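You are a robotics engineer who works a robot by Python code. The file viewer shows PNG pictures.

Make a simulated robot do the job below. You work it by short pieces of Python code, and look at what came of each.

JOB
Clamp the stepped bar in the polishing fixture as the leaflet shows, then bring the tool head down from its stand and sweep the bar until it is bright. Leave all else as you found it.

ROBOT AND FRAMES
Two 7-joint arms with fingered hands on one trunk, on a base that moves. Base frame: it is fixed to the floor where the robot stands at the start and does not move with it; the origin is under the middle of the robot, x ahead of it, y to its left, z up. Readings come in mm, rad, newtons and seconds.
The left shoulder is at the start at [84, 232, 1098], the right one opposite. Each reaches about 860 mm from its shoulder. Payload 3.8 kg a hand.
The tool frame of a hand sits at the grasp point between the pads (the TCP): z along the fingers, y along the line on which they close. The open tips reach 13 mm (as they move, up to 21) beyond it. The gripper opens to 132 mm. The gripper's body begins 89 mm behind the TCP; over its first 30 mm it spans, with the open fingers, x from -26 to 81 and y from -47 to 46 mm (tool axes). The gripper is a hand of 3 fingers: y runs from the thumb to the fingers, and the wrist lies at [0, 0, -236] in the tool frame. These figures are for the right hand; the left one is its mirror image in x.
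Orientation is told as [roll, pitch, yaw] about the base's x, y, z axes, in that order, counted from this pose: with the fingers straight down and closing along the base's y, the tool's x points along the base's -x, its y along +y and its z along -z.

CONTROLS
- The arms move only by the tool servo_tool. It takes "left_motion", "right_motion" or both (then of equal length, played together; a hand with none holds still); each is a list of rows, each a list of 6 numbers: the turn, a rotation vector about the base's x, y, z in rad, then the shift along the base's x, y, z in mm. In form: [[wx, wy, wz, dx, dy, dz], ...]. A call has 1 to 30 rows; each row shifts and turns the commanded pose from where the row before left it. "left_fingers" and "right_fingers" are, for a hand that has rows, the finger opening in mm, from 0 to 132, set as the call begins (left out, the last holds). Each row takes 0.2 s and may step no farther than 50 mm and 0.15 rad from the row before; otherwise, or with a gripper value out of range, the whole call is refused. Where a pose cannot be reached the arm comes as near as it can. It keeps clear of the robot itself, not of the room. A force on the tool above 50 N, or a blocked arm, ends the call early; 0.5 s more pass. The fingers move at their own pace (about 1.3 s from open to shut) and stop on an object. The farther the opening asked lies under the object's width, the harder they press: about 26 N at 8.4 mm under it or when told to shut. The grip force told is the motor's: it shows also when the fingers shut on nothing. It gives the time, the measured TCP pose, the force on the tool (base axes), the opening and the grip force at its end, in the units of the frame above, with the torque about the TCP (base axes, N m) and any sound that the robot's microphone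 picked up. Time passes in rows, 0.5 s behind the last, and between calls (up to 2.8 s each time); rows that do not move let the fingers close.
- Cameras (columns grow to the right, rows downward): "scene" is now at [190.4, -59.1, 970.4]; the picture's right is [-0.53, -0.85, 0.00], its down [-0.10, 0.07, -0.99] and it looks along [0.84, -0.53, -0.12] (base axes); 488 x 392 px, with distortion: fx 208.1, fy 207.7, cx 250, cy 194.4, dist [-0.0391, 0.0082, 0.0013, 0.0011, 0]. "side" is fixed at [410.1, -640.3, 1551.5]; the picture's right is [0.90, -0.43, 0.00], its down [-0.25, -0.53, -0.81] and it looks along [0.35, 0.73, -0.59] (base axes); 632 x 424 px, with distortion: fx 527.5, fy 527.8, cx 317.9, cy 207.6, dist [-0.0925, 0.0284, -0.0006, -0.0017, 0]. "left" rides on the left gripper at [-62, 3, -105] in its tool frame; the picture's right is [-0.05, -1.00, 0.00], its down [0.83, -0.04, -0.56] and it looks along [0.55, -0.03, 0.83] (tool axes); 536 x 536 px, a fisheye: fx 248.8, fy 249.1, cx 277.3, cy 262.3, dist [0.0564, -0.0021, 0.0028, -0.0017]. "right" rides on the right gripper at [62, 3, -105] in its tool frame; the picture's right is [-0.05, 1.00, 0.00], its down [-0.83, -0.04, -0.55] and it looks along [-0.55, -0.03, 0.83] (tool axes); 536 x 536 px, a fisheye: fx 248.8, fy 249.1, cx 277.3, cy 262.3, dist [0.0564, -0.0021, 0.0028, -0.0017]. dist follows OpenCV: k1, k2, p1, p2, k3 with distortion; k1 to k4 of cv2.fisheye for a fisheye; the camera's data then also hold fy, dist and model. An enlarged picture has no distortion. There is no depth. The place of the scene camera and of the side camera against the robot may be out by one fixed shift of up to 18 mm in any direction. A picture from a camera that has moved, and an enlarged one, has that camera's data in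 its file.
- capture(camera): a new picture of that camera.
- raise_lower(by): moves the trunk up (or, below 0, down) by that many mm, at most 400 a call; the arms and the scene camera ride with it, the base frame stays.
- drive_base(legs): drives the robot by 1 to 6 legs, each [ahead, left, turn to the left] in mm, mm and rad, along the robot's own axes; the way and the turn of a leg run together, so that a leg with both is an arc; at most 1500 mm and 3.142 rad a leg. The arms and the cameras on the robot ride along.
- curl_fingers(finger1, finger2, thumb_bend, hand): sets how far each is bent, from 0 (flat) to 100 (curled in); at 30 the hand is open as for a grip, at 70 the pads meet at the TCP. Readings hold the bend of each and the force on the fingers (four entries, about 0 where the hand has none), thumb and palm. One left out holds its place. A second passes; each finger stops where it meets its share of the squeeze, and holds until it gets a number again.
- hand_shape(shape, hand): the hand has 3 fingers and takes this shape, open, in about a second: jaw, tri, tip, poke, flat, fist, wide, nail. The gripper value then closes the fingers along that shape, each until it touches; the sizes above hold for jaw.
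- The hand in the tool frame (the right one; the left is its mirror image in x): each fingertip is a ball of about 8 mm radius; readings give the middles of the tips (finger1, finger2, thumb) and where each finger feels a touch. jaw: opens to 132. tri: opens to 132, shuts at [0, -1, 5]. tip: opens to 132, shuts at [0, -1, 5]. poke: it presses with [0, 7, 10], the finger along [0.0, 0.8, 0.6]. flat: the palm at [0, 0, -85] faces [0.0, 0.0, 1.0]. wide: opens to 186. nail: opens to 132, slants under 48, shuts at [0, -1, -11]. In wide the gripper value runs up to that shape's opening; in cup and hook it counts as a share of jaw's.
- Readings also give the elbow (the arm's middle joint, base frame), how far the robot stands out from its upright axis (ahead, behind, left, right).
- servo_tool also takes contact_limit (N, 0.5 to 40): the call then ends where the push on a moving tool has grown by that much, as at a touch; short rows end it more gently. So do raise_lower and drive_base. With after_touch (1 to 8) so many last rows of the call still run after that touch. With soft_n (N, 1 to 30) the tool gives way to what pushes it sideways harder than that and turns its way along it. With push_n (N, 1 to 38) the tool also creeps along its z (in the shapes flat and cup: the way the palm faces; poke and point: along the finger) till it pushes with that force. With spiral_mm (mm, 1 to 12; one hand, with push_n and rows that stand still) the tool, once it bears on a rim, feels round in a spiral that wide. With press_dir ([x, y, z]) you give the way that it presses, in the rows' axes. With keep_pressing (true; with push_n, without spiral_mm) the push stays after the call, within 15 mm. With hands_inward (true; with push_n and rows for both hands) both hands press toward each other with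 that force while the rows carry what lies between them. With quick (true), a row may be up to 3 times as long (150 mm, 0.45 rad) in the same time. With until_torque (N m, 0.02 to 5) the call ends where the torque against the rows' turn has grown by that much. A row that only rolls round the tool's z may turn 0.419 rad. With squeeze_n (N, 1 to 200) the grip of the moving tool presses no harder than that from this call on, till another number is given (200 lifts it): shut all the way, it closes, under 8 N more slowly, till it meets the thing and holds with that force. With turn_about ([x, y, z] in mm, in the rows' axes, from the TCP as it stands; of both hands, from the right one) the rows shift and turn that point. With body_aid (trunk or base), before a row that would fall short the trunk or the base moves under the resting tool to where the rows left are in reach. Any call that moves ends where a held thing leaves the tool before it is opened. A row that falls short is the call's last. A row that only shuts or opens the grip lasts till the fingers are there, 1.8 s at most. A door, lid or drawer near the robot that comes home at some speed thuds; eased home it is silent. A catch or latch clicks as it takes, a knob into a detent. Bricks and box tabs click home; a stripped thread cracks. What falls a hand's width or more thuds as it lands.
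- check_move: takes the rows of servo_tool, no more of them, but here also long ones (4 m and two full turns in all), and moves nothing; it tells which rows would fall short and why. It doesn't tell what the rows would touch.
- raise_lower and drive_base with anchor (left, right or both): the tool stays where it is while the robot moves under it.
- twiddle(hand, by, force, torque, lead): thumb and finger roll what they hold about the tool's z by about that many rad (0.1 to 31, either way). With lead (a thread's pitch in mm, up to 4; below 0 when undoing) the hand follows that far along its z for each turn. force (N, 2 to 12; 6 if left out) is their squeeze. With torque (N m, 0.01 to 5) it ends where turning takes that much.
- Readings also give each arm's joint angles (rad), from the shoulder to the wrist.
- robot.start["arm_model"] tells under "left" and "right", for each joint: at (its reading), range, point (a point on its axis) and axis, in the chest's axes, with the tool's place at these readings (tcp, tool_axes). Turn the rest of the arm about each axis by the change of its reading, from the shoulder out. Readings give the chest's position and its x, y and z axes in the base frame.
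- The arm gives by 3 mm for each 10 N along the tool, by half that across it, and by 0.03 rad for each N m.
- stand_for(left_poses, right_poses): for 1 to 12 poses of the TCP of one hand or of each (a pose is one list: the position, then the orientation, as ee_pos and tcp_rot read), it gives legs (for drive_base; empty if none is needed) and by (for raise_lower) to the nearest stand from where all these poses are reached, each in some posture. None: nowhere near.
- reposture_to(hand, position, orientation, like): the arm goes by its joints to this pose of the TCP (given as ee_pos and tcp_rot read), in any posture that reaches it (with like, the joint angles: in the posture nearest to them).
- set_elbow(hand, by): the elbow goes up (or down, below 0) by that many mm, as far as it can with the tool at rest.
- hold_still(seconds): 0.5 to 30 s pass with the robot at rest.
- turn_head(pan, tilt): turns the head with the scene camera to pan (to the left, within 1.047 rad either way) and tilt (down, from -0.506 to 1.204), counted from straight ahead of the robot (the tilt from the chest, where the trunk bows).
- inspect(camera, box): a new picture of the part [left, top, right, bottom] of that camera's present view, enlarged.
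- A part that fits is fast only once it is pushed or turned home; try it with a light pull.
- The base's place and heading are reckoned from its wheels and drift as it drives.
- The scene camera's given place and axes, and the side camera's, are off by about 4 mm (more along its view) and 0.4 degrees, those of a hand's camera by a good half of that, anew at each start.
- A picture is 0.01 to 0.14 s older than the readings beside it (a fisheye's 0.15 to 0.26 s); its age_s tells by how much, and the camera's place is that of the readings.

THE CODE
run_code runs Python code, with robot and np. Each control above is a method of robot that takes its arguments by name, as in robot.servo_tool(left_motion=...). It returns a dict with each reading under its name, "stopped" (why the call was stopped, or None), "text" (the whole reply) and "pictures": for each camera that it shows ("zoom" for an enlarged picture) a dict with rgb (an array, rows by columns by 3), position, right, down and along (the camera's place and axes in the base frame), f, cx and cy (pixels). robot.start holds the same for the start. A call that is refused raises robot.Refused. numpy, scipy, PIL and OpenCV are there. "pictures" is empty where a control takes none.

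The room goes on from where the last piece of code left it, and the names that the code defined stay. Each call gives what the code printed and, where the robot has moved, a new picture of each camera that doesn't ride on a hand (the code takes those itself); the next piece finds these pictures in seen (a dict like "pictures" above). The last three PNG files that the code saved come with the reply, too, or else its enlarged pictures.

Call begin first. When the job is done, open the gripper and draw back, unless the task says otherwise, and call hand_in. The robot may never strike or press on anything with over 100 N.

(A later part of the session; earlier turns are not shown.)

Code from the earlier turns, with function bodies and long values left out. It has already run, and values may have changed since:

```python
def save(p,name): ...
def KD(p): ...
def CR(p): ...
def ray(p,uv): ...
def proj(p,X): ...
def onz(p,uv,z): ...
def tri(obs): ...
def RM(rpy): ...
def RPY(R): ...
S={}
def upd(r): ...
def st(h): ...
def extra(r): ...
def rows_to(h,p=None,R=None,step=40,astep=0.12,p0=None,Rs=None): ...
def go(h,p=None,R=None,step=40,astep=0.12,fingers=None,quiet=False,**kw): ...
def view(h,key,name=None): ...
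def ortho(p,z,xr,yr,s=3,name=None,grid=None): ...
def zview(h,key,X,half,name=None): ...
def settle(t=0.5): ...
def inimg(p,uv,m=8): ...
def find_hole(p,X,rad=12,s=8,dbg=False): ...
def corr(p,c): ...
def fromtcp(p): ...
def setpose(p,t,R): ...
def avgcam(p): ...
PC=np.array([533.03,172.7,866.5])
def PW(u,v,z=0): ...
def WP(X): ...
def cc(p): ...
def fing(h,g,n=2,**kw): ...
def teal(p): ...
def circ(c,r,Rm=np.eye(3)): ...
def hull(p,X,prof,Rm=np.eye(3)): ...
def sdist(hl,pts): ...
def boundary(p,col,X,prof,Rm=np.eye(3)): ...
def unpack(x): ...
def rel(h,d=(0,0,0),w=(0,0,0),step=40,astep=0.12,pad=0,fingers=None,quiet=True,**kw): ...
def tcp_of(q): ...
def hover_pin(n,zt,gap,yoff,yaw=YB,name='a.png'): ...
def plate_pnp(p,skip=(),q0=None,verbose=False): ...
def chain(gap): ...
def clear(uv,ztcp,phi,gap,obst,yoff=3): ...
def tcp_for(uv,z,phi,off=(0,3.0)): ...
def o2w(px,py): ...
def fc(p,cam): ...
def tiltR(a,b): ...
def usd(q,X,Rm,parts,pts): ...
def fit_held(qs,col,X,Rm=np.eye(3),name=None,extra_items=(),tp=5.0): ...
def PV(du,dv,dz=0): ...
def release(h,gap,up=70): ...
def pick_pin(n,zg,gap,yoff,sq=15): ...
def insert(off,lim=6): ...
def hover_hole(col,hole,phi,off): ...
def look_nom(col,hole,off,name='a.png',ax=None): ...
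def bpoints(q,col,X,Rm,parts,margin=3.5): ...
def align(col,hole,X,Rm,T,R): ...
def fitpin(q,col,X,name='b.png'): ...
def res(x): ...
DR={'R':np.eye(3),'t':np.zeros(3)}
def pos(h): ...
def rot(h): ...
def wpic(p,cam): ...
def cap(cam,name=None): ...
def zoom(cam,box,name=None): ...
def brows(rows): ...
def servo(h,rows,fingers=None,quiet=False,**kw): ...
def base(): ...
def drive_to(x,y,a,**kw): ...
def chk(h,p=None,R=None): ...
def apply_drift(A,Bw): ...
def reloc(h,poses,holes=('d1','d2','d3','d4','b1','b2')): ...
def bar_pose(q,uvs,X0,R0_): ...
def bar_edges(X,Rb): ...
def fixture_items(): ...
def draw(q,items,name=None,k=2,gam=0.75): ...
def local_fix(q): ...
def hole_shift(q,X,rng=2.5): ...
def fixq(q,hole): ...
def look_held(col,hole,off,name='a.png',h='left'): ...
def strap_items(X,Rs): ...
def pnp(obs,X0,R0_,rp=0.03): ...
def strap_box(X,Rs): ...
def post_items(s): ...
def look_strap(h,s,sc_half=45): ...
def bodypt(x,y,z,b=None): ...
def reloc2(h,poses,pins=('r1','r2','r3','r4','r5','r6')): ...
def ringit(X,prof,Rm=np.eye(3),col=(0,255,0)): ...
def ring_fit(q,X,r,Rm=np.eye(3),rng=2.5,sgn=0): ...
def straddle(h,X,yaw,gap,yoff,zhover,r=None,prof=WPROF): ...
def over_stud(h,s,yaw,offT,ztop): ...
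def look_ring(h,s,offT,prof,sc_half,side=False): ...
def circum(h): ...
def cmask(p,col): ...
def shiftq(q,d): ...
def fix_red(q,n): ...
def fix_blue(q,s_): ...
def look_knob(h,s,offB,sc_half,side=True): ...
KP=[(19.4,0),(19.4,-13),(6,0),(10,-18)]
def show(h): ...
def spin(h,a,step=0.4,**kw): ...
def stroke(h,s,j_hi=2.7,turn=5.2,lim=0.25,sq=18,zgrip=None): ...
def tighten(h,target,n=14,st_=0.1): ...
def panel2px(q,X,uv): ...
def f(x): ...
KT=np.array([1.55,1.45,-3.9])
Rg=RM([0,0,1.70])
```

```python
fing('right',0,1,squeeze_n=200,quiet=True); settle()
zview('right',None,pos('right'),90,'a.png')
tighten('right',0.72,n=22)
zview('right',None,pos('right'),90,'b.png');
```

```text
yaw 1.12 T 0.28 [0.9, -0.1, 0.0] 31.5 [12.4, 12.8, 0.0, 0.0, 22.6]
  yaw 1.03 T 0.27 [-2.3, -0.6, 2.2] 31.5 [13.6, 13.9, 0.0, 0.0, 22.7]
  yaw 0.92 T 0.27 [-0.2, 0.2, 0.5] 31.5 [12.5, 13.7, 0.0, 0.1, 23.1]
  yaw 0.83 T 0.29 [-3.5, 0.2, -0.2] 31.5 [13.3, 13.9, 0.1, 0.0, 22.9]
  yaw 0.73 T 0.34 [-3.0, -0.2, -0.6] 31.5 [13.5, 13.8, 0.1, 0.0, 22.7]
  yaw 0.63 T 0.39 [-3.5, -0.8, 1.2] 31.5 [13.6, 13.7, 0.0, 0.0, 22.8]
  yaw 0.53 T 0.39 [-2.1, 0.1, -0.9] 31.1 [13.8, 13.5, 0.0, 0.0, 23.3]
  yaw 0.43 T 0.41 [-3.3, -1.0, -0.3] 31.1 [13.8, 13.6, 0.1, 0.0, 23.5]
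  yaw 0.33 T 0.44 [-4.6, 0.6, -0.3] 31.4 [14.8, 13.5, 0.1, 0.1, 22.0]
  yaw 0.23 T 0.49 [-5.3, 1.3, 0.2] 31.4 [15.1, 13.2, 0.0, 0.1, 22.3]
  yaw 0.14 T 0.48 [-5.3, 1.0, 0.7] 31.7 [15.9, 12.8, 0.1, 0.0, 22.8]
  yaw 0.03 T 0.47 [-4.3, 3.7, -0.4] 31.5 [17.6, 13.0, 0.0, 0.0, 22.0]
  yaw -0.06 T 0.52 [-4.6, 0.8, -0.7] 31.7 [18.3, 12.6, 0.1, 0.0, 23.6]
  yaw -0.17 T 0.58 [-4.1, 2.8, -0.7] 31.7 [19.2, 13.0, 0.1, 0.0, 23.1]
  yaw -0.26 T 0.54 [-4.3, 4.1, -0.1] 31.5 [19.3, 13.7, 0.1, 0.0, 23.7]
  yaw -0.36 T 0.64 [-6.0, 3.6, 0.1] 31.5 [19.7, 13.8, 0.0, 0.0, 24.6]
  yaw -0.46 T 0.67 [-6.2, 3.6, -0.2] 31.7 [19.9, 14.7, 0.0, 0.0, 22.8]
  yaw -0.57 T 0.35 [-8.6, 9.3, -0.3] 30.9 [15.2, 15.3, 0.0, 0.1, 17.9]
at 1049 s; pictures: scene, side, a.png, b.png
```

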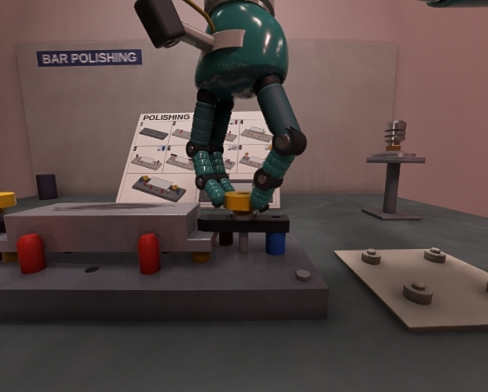

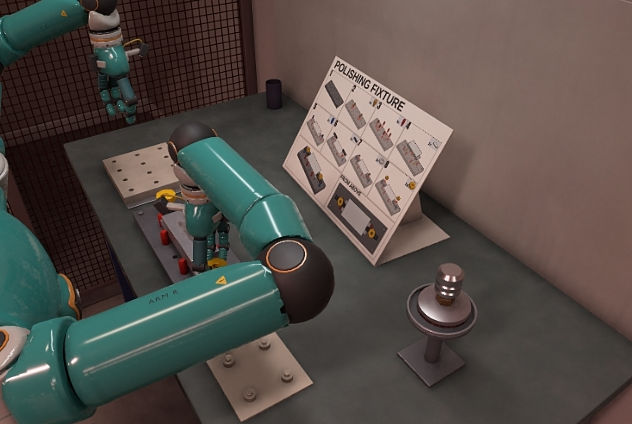

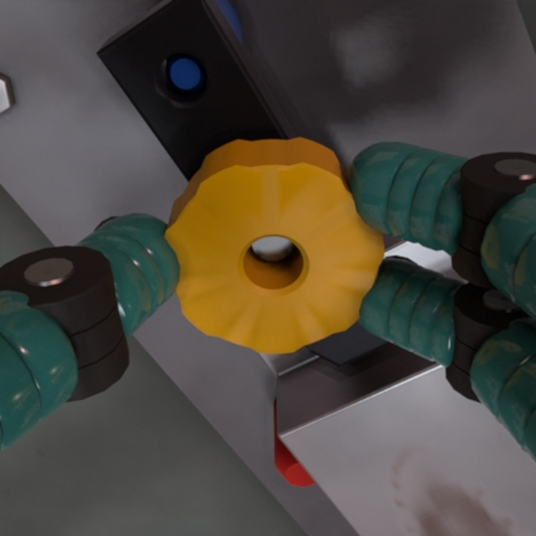

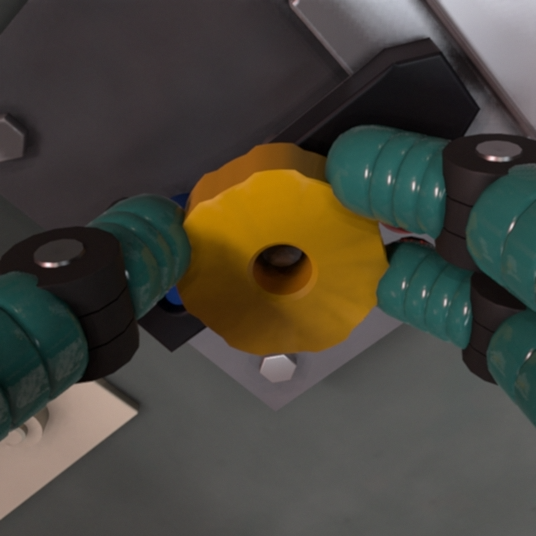

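```python
fing('right',48,4,quiet=True); spin('right',0.9); settle()
T,R=tcp_of(cc(view('right','h'))); d=PW(-128,0,56.8)-R@[0,1,0]-T; print(d); rel('right',d,np.cross(-R[:,2],[0,0,1.]))
fing('right',0,1,squeeze_n=200,quiet=True); settle(); show('right'); print(S['right_finger forces'])
zview('right',None,pos('right'),90,'a.png')
tighten('right',0.78,n=8,st_=0.04)
zview('right',None,pos('right'),90,'b.png');
```

```text
[ 1.708 -0.409 -2.263]
  z 55.2 uv [-129.38    1.23] yaw 0.32 j7 -0.126 F [0.3, -0.2, -1.0] T [0.02, 0.01, -0.02] gap 31.5 None
[8.5, 7.8, 0.0, 0.0, 16.3, 0.1]
  yaw 0.28 T 0.21 [-0.4, -1.3, 1.1] 31.4 [14.2, 10.8, 0.0, 0.1, 24.4]
  yaw 0.25 T 0.43 [0.1, -0.1, 0.8] 31.3 [16.4, 9.9, 0.0, 0.1, 24.4]
  yaw 0.22 T 0.63 [-1.5, -0.1, -2.4] 31.3 [18.7, 9.8, 0.0, 0.1, 24.9]
  yaw 0.17 T 0.65 [-2.1, -0.3, -3.3] 31.3 [19.7, 9.8, 0.1, 0.1, 26.5]
  yaw 0.14 T 0.59 [-2.5, -0.3, -0.7] 31.3 [17.6, 9.0, 0.0, 0.0, 27.3]
  yaw 0.10 T 0.59 [-0.2, 0.4, -3.1] 31.2 [16.1, 9.0, 0.0, 0.0, 26.7]
  yaw 0.05 T 0.63 [1.7, -2.3, -1.1] 31.3 [15.2, 9.4, 0.0, 0.1, 29.0]
  yaw 0.02 T 0.73 [2.9, -0.9, -0.6] 31.3 [16.0, 10.2, 0.0, 0.0, 29.9]
at 1065 s; pictures: scene, side, a.png, b.png
```

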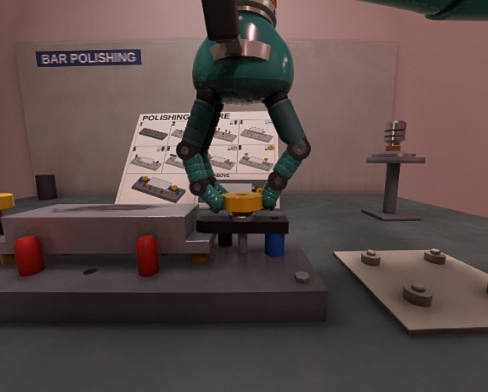

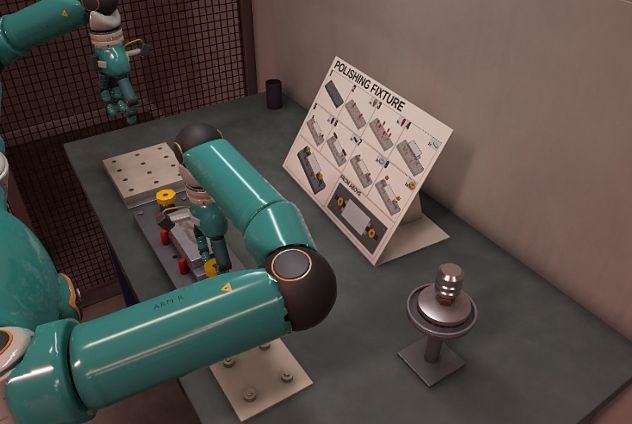

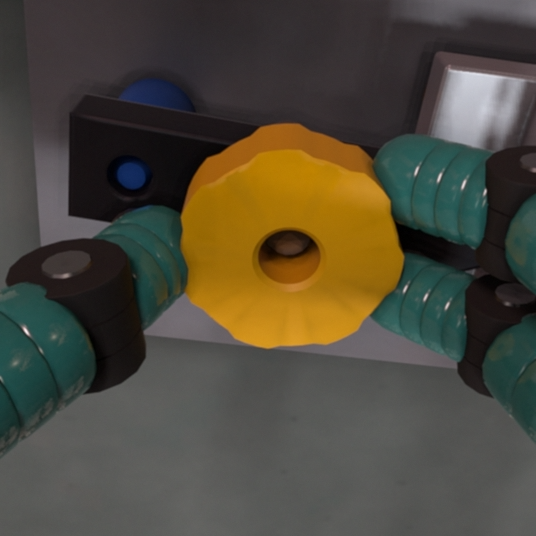

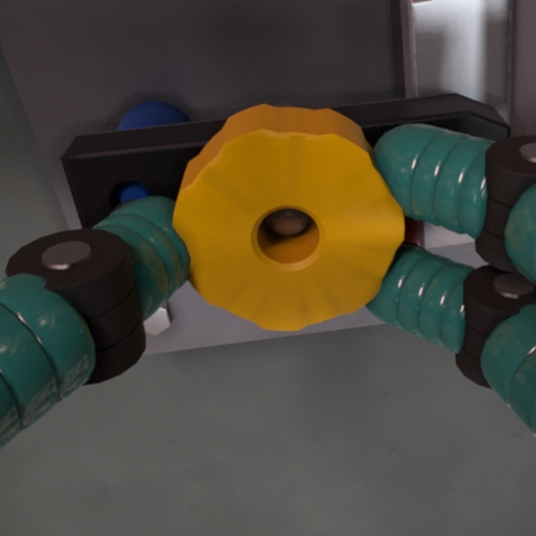

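```python
servo('right',[[0,0,0.04,0,0,0]]*2+[[0]*6]*2,quiet=True); fing('right',48,4,quiet=True); rel('right',[0,0,20],step=5); rel('right',[0,0,80])
go('right',PW(0,20,170),[0,0,0.128],fingers=120,quiet=True); settle()
q=cc(zview('right','fin0',PW(0,0,40),135)); ortho(q,PC[2]+46,[450,620],[-30,380],3,'a.png')
go('right',[690,-240,1100],[0,0,0],quiet=True); settle()
qa=cc(zview('right','t1',[818,-234,1000],75,'b.png'))
upd(robot.turn_head(pan=-0.65,tilt=0.0)); qs=fc(zview('scene','t2',[818,-234,995],30),'scene'); draw(qs,[],'c.png')
```

```text
at 1077 s; pictures: scene, side, a.png, b.png, c.png
```

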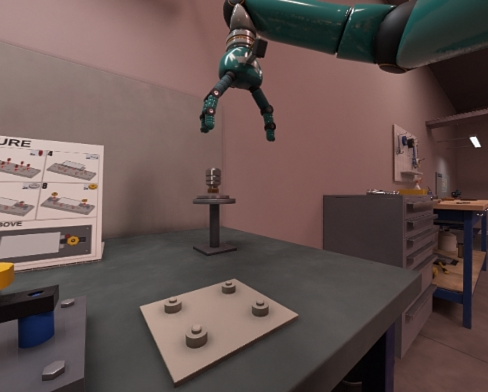

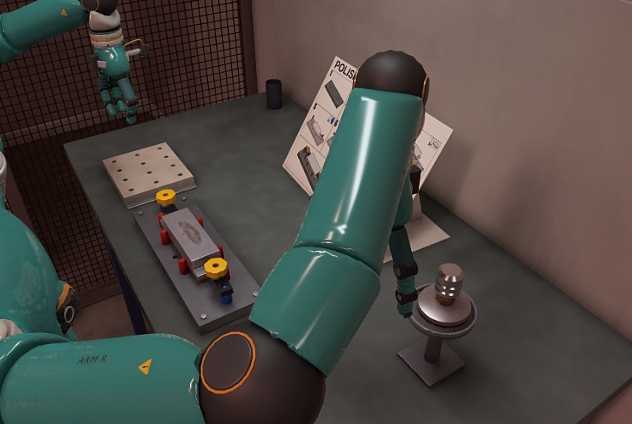

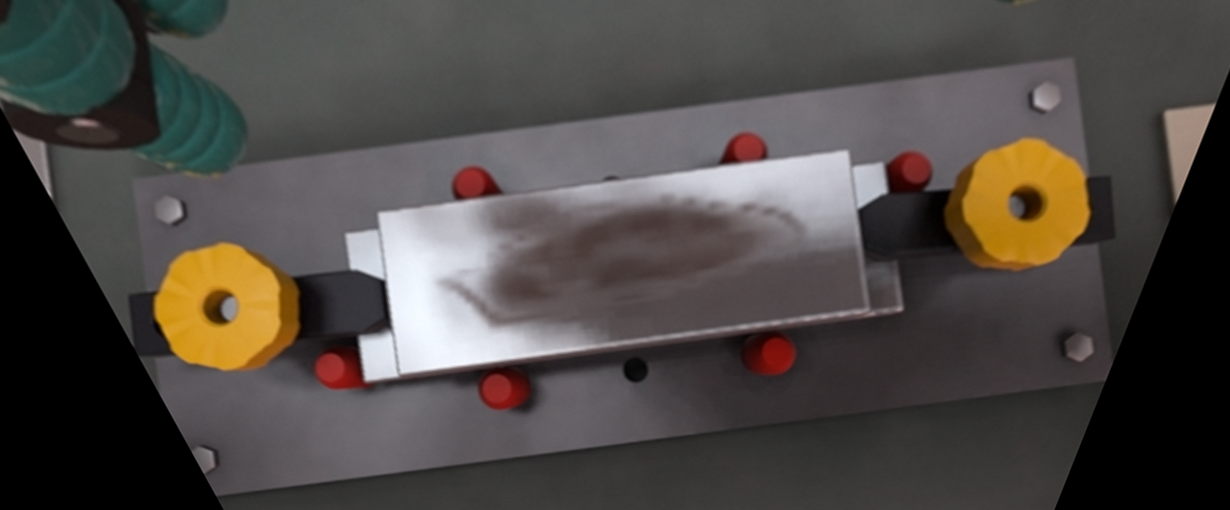

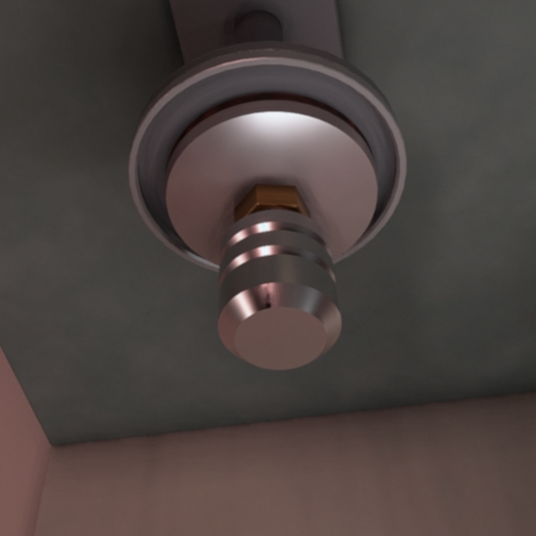

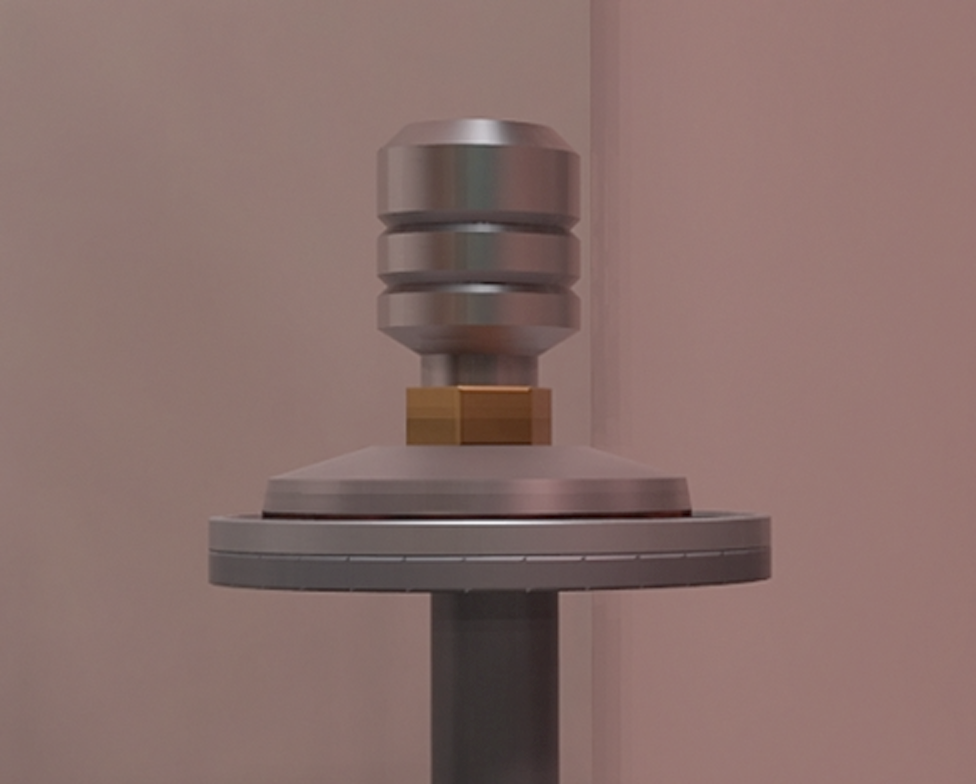

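```python
import inspect as _i
print(pos('right'),RPY(rot('right')))
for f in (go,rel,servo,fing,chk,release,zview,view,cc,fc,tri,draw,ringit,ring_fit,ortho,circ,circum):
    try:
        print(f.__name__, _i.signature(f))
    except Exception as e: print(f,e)
q=cap('right','a.png')
q2=cap('scene','b.png')
q3=cap('side','c.png')
```

```text
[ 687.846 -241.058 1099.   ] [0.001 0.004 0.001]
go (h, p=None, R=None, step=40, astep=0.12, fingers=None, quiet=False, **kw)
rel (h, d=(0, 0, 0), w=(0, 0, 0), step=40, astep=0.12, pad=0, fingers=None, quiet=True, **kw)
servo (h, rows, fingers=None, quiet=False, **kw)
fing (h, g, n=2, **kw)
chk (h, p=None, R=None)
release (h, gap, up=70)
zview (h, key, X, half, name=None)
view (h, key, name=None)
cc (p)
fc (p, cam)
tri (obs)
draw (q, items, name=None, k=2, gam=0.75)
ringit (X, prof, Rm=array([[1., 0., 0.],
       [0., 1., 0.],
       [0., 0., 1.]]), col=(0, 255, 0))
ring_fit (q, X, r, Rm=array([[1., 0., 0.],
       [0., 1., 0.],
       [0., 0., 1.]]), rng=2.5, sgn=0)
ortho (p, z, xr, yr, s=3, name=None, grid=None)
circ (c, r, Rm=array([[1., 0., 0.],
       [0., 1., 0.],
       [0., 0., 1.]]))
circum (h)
at 1077 s; pictures: a.png, b.png, c.png
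```

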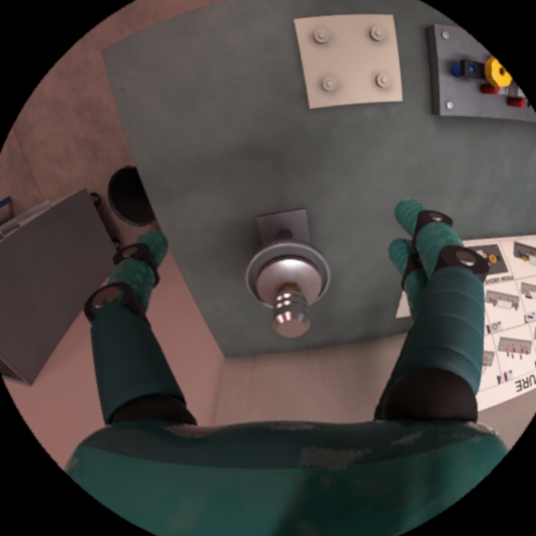

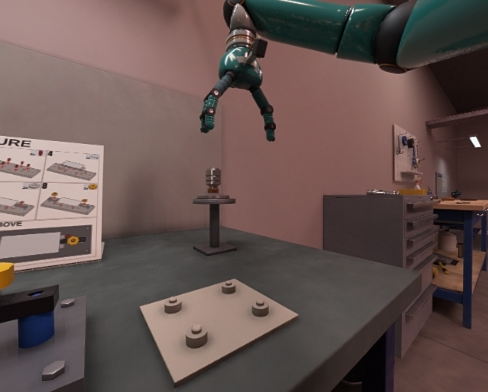

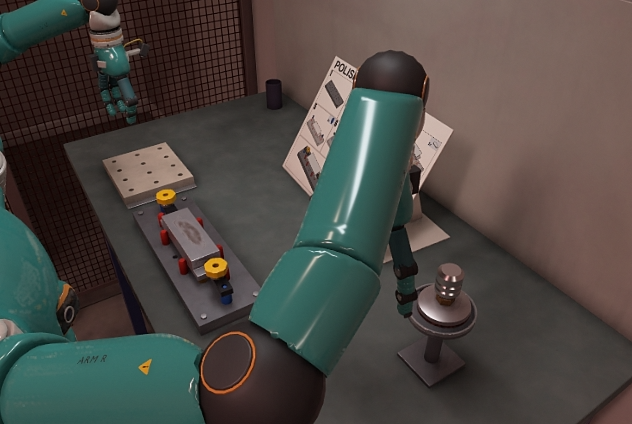

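```python
X0=np.array([818,-234,1010.])
qa=zview('right','t1',X0,55,'a.png')
qs=zview('scene','t2',X0,40,'b.png')
qd=zview('side','t3',X0,50,'c.png')
for q in (qa,qs,qd):
    print(q['rgb'].shape,q['f'],q['cx'],q['cy'],q['position'], proj(q,X0))
```

```text
(536, 536, 3) 1137.5 214.1 38.4 [ 625.73  -235.686 1205.7  ] [263.902 258.495]
(392, 488, 3) 1008.3 420.2 252.0 [333.475 -45.114 984.5  ] [248.453 200.936]
(421, 632, 3) 2172.7 -244.4 -134.2 [ 410.  -640.4 1551.5] [313.912 210.951]
at 1077 s; pictures: a.png, b.png, c.png
```

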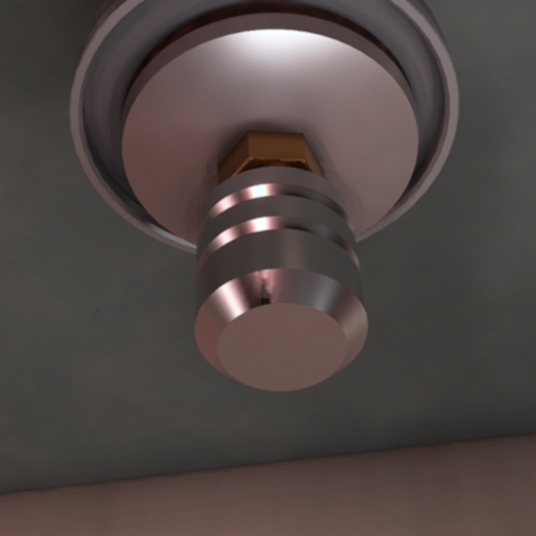

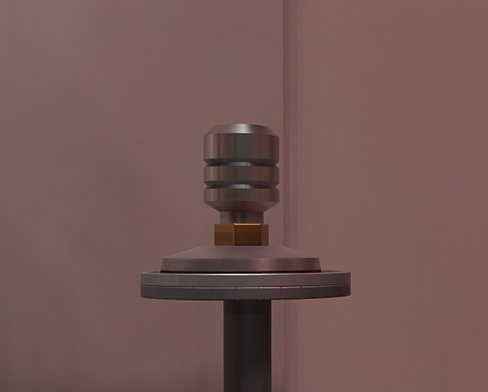

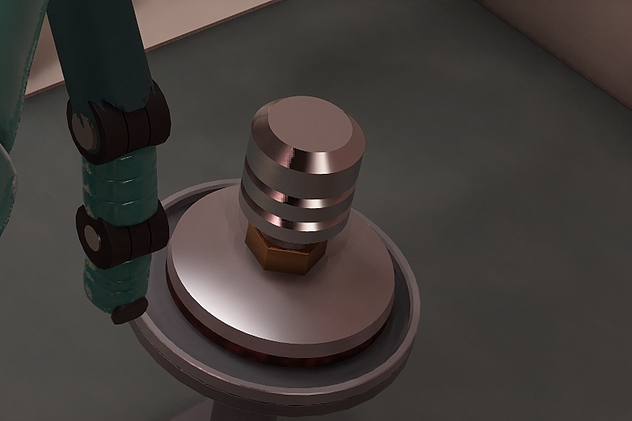

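```python
obs=[(qa,(282.5,346)),(qs,(241.5,127)),(qd,(309.5,124))]
print(tri(obs)); print(tri([obs[0],obs[1]])); print(tri([obs[0],obs[2]])); print(tri([obs[1],obs[2]]))
```

```text
(array([ 811.781, -229.212, 1046.222]), array([3.573, 1.28 , 2.577]))
(array([ 809.553, -229.245, 1045.552]), array([2.197, 2.197]))
(array([ 810.285, -230.401, 1047.39 ]), array([2.99, 2.99]))
(array([ 813.736, -228.263, 1047.145]), array([0.511, 0.511]))
at 1077 s; pictures: none, as the robot has not moved
```

```python
for yaw in (0,0.13,0.5,-0.5):
    print(yaw,[chk('right',p,[0,0,yaw]) for p in ([812,-229,1110],[812,-229,1025],PW(-65,0,110),PW(65,0,110),PW(0,0,200))])
print(S['right_joints'] if 'right_joints' in S else list(S.keys()))
```

```text
every row is in reach
every row is in reach
every row is in reach
every row is in reach
every row is in reach
0 [True, True, True, True, True]
every row is in reach
every row is in reach
every row is in reach
every row is in reach
every row is in reach
0.13 [True, True, True, True, True]
every row is in reach
every row is in reach
every row is in reach
every row is in reach
every row is in reach
0.5 [True, True, True, True, True]
every row is in reach
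every row is in reach
every row is in reach
every row is in reach
every row is in reach
-0.5 [True, True, True, True, True]
['stopped', 'text', 'time', 'left_ee_pos', 'left_tcp_rot', 'left_ft_force', 'left_wrist_torque', 'left_finger_gap', 'left_grasp_force', 'left_shape', 'left_bend', 'left_finger forces', 'left_fingertips', 'left_joint angles', 'left_elbow', 'right_ee_pos', 'right_tcp_rot', 'right_ft_force', 'right_wrist_torque', 'right_finger_gap', 'right_grasp_force', 'right_shape', 'right_bend', 'right_finger forces', 'right_fingertips', 'right_joint angles', 'right_elbow', 'trunk travel left (down, up)', 'robot x, y, heading', 'stands out', 'chest position', 'chest axes', 'head pan, tilt', 'arm_model', 'left_mean force', 'right_mean force', "left joints allow a turn about the tool's z of", 'cut short', 'stopped in row 10 (left hand)', 'left_touch', 'stopped in row 15 (left hand)', 'stopped in row 9 (left hand)', 'stopped in row 17 (left hand)', 'stopped in row 16 (left hand)', 'stopped in row 6 (left hand)', "right joints allow a turn about the tool's z of", 'right_touch', 'stopped in row 20 (right hand)', 'right hand out of reach, approached as far as the arm can', 'left hand out of reach, approached as far as the arm can', 'stopped in row 14 (left hand)', 'stopped in row 23 (left hand)', 'stops so far', 'stopped in leg 1', 'stopped in row 9 (right hand)', 'stopped in row 22 (right hand)', 'stopped in row 12 (right hand)', 'stopped in row 7 (right hand)', 'stopped in row 12 (left hand)', 'stopped in row 10 (right hand)']
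at 1077 s; pictures: scene, side
```

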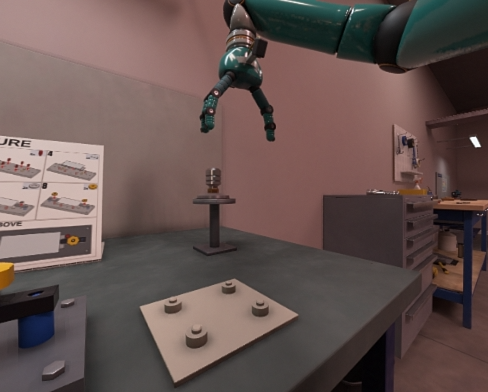

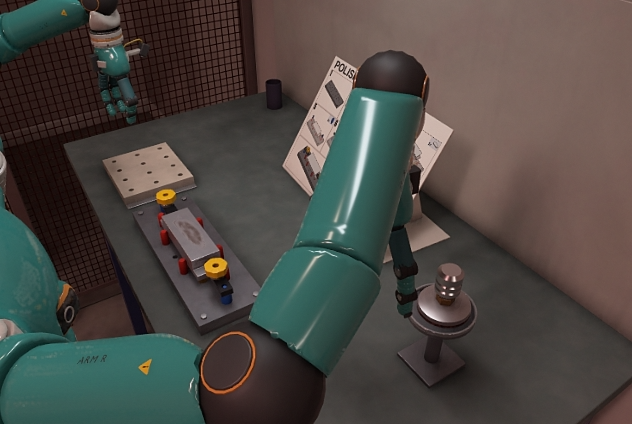

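```python
go('right',[811,-229,1095],[0,0,0.0],fingers=100)
settle(0.6)
XT=np.array([811.,-229,1046])
qb=zview('right','t4',XT+[0,0,-30],80,'a.png')
r=robot.turn_head(pan=0.15,tilt=0.05); upd(r)
q=cap('scene','b.png')
```

```text
right t 1078.2 p [ 808.713 -226.642 1096.8  ] rpy [0.001, 0.002, 0.017] F [0.2, 1.2, 0.4] T [-0.06, -0.02, -0.02] gap 99.2 gf 0.1 stop None
at 1080 s; pictures: scene, side, a.png, b.png
```

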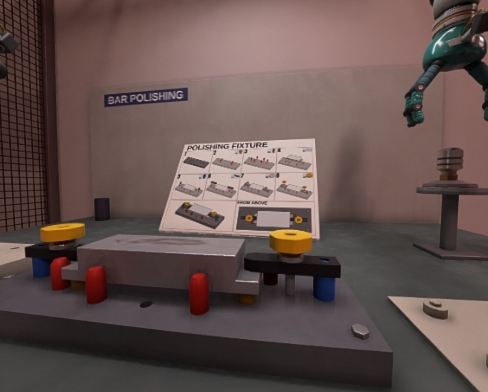

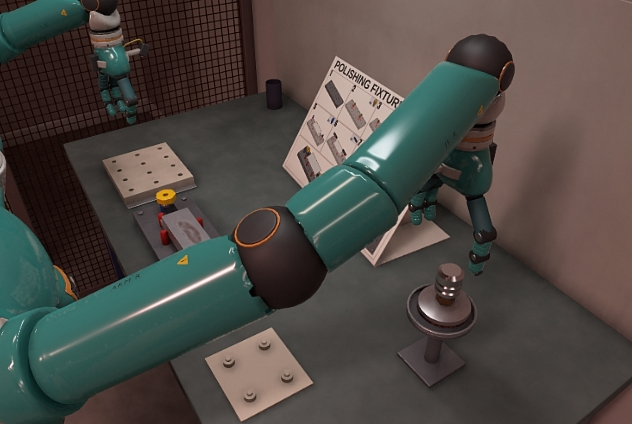

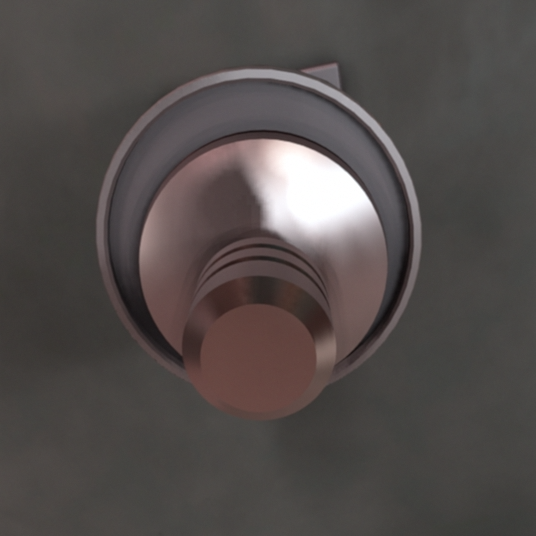

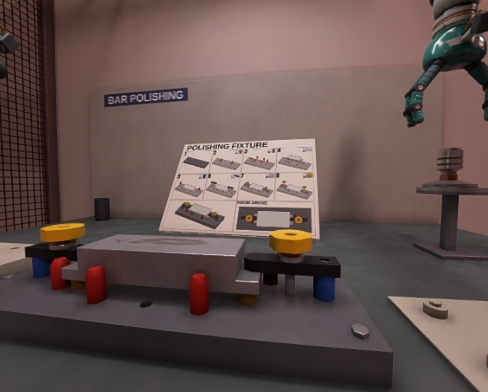

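```python
show('right')
print(S['right_joint angles'])
z=zoom('scene',[155,130,330,245],'a.png')
qs2=zview('scene','t5',X0,30,'c.png')
print(tri([(qa,(282.5,346)),(qb,(259,359))]))
print(tri([(qs,(241.5,127)),(qb,(259,359))]))
print(tri([(qd,(309.5,124)),(qb,(259,359))]))
```

```text
z 230.5 uv [-431.818  222.091] yaw -0.00 j7 -1.199 F [-0.2, 0.7, 0.6] T [0.01, 0.01, 0.01] gap 99.7 None
[2.332, 0.958, -1.426, 0.686, 1.751, -1.932, -1.199]
(array([ 819.671, -231.583, 1035.437]), array([0.658, 0.658]))
(array([ 815.281, -230.541, 1046.926]), array([1.222, 1.222]))
(array([ 811.905, -231.084, 1051.325]), array([0.988, 0.988]))
at 1080 s; pictures: a.png, c.png
```

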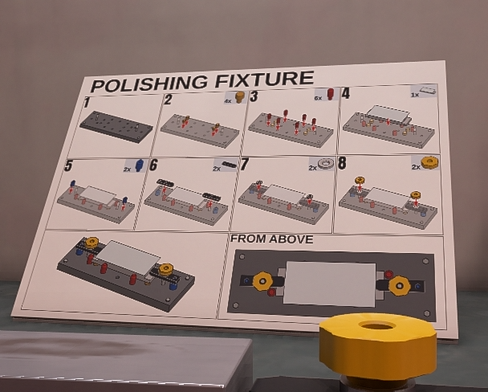

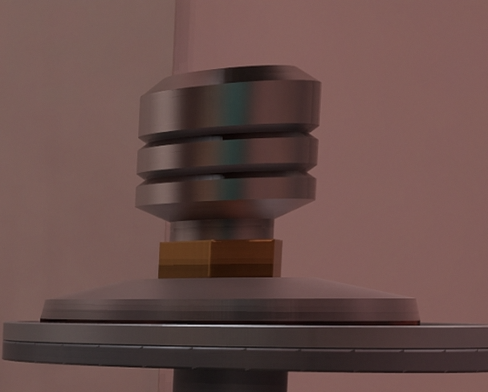

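```python
print(pos('right'),RPY(rot('right')), tcp_of(qb)[0])
go('right',[811,-229,1085],[0,0,0.9]); settle(1.0)
qc=zview('right','t6',XT+[0,0,-30],90,'a.png')
go('right',[811,-229,1085],[0,0,-0.9]); settle(1.0)
qe=zview('right','t7',XT+[0,0,-30],90,'b.png')
go('right',[780,-229,1085],[0,0,0]); settle(1.0)
qf=zview('right','t8',XT+[0,0,-30],90,'c.png')
```

```text
[ 808.706 -227.042 1097.   ] [-0.001 -0.002 -0.   ] [ 806.891 -226.513 1094.714]
right t 1082.2 p [ 811.489 -228.09  1085.2  ] rpy [0.0, 0.0, 0.923] F [-0.2, 0.3, 0.0] T [-0.01, 0.02, 0.03] gap 99.7 gf 0.0 stop None
right t 1086.7 p [ 814.757 -229.947 1086.6  ] rpy [-0.002, -0.001, -0.88] F [-0.6, 0.3, -0.6] T [-0.01, 0.0, 0.02] gap 99.7 gf 0.1 stop None
right t 1089.6 p [ 779.024 -231.531 1085.1  ] rpy [-0.003, 0.001, 0.018] F [0.6, 0.1, 0.2] T [0.0, -0.06, -0.02] gap 99.7 gf 0.0 stop None
at 1091 s; pictures: scene, side, a.png, b.png, c.png
```

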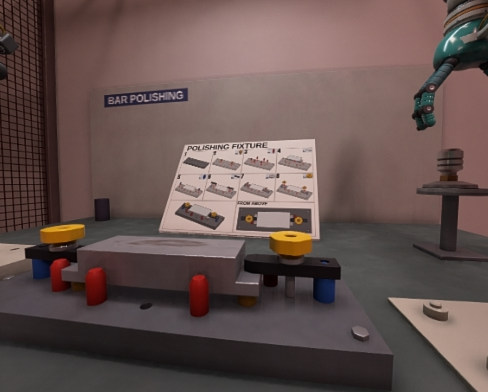

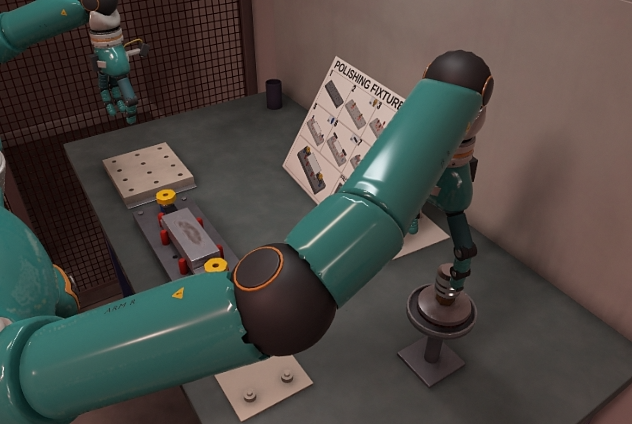

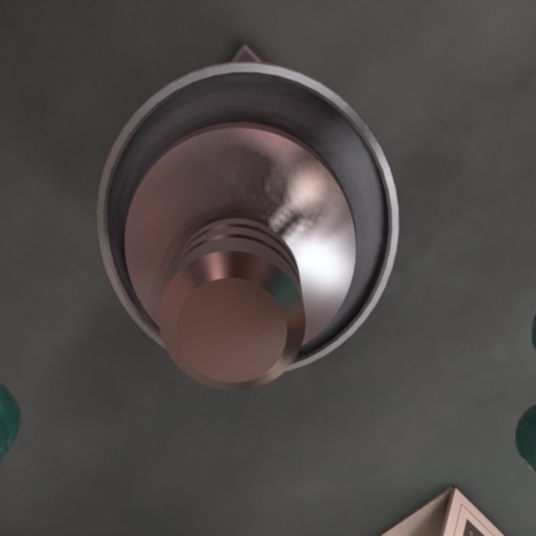

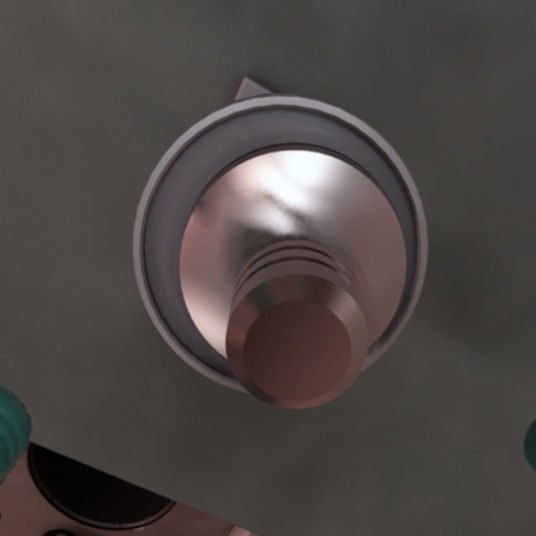

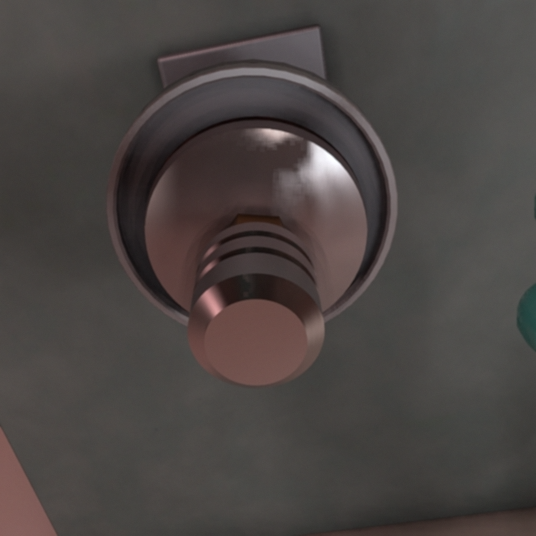

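```python
O={'a':(qa,(282.5,346)),'b':(qb,(259,359)),'c':(qc,(231,330.5)),'e':(qe,(297,351.5)),'f':(qf,(255.5,342))}
print(tri(list(O.values())))
print(tri([O[k] for k in 'bcef']))
print(tri([O[k] for k in 'cef']))
for k in O: print(k,onz(O[k][0],O[k][1],1041), tcp_of(O[k][0])[0])
```

```text
(array([ 821.293, -232.063, 1032.687]), array([1.491, 0.441, 1.432, 0.853, 0.496]))
(array([ 821.943, -232.44 , 1030.585]), array([0.081, 0.961, 0.576, 0.657]))
(array([ 821.964, -232.428, 1030.598]), array([0.988, 0.552, 0.636]))
a [ 813.197 -231.088 1041.   ] [ 684.134 -237.907 1098.06 ]
b [ 817.366 -231.965 1041.   ] [ 806.891 -226.513 1094.714]
c [ 817.737 -235.441 1041.   ] [ 809.924 -230.101 1083.151]
e [ 819.53  -228.653 1041.   ] [ 813.549 -228.005 1082.461]
f [ 815.838 -232.278 1041.   ] [ 777.035 -229.99  1081.403]
at 1091 s; pictures: none, as the robot has not moved
```

```python
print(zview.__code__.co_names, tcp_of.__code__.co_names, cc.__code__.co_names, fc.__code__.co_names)
print(qf['position'], cc(qf)['position'], tcp_of(qf)[0], pos('right'))
qs_=fc(qs,'scene'); qd_=fc(qd,'side')
print(qs_['position'],qd_['position'])
print(tri([(qs_,(241.5,127)),(qd_,(309.5,124))]))
print(tri(list(O.values())+[(qs_,(241.5,127)),(qd_,(309.5,124))]))
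import dis
dis.dis(zview)
```

```text
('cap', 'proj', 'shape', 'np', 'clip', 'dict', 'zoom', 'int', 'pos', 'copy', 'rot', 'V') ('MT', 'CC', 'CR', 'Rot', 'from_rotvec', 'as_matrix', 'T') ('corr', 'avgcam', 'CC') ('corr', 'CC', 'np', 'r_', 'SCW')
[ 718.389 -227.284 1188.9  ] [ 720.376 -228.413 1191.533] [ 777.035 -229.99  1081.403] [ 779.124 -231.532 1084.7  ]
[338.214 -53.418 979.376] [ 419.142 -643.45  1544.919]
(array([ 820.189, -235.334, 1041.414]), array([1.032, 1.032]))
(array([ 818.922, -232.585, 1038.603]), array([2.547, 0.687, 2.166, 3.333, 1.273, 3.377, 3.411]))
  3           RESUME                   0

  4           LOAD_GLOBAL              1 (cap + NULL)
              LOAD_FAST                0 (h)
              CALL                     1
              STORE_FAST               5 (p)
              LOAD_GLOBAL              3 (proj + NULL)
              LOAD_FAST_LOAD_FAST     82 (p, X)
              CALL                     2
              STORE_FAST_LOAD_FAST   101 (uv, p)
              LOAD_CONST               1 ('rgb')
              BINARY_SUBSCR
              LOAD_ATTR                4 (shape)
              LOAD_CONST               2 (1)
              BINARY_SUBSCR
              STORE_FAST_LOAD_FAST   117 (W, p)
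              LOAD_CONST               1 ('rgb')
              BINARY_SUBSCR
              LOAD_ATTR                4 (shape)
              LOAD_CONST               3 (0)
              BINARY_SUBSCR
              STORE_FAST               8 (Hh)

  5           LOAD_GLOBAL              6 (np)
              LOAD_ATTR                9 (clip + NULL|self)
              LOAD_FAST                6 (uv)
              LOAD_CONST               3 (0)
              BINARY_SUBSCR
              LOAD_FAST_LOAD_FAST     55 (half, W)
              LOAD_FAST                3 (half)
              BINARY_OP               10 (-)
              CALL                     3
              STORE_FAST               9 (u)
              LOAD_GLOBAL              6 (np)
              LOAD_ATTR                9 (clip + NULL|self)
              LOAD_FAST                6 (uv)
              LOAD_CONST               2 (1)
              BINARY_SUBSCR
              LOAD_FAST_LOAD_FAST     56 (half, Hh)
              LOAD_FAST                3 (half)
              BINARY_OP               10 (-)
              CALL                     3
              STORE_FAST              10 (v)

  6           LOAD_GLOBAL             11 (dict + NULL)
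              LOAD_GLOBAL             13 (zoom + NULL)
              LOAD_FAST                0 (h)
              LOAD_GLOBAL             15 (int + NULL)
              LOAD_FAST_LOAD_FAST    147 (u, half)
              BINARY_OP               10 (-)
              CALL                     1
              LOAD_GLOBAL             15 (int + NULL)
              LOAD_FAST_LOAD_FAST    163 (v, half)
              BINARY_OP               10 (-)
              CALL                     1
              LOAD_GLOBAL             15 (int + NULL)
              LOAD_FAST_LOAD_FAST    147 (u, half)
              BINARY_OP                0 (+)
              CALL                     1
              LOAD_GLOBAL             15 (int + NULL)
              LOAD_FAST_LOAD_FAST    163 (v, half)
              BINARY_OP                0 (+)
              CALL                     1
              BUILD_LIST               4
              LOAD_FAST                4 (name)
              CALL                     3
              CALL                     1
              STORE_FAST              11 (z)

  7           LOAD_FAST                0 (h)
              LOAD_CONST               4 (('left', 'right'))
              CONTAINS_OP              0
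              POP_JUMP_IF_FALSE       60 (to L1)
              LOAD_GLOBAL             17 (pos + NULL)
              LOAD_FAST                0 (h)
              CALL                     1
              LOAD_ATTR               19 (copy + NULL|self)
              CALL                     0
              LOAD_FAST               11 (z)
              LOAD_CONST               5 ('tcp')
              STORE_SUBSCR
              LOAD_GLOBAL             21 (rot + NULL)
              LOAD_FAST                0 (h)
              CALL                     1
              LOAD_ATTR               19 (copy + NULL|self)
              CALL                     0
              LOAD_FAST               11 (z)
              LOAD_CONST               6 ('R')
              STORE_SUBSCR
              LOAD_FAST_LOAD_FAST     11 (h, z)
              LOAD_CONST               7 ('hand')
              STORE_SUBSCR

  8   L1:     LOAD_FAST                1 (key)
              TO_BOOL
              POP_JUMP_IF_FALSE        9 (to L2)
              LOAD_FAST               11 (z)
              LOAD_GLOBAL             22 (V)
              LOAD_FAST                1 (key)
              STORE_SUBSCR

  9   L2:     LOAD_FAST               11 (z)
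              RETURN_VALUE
at 1091 s; pictures: none, as the robot has not moved
```

```python
OC={k:(cc(O[k][0]),O[k][1]) for k in O}
print(tri(list(OC.values())))
print(tri([OC[k] for k in 'bcef']))
XT,res=tri(list(OC.values())+[(qs_,(241.5,127)),(qd_,(309.5,124))]); print(XT,res)
```

```text
(array([ 821.627, -233.246, 1039.567]), array([0.379, 0.149, 0.827, 0.464, 0.788]))
(array([ 821.458, -233.151, 1040.112]), array([0.079, 0.618, 0.535, 0.875]))
[ 820.954 -233.7   1040.678] [0.652 0.645 0.896 1.319 0.295 2.531 0.453]
at 1091 s; pictures: none, as the robot has not moved
```

```python
XT=np.array([821.5,-233.2,1040.2])
# profile from scene zoom qs_ (horizontal view)
def atplane(q,uv,X):
    o=q['position']; d=ray(q,uv); d=np.array(d[1] if isinstance(d,tuple) else d)
    n=np.array(X)-o; n[2]=0; n/=np.linalg.norm(n)
    t=((X-o)@n)/(d@n); return o+t*d
for nm,uv in dict(top=(241.5,126),cham=(204,136),chamR=(280,136),g1=(204,162),g2=(204,185),bot=(203,201),neck=(220,211),hexT=(214,226),hexB=(214,246),discL=(163,259),discR=(320,259),discB=(161,270),rimL=(141,273),rimR=(352,273),dishB=(141,297)).items():
    P=atplane(qs_,uv,XT); print(nm,P.round(1), np.linalg.norm((P-XT)[:2]).round(1))
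from PIL import Image
for k,nm in (('b','a.png'),('c','b.png'),('e','c.png')):
    q=OC[k][0]
    it=ringit(XT,[(12.5,0),(17.5,-4.5),(38,-65),(50,-70)])
    draw(q,it,nm)
```

```text
top [ 820.4 -236.2 1041.2] 3.2
cham [ 826.8 -218.9 1035.9] 15.3
chamR [ 813.7 -254.2 1036.6] 22.4
g1 [ 826.8 -218.8 1022.9] 15.3
g2 [ 826.9 -218.8 1011.4] 15.4
bot [ 827.  -218.3 1003.4] 15.9
neck [ 824.1 -226.1  998.4] 7.5
hexT [ 825.2 -223.4  990.9] 10.5
hexB [ 825.2 -223.3  980.9] 10.5
discL [ 833.8 -200.   974.4] 35.4
discR [ 806.7 -273.   974.1] 42.5
discB [ 834.2 -199.1  969. ] 36.4
rimL [ 837.5 -190.1  967.6] 46.0
rimR [ 801.  -288.4  966.9] 58.9
dishB [ 837.5 -190.1  955.7] 46.0
at 1091 s; pictures: a.png, b.png, c.png
```

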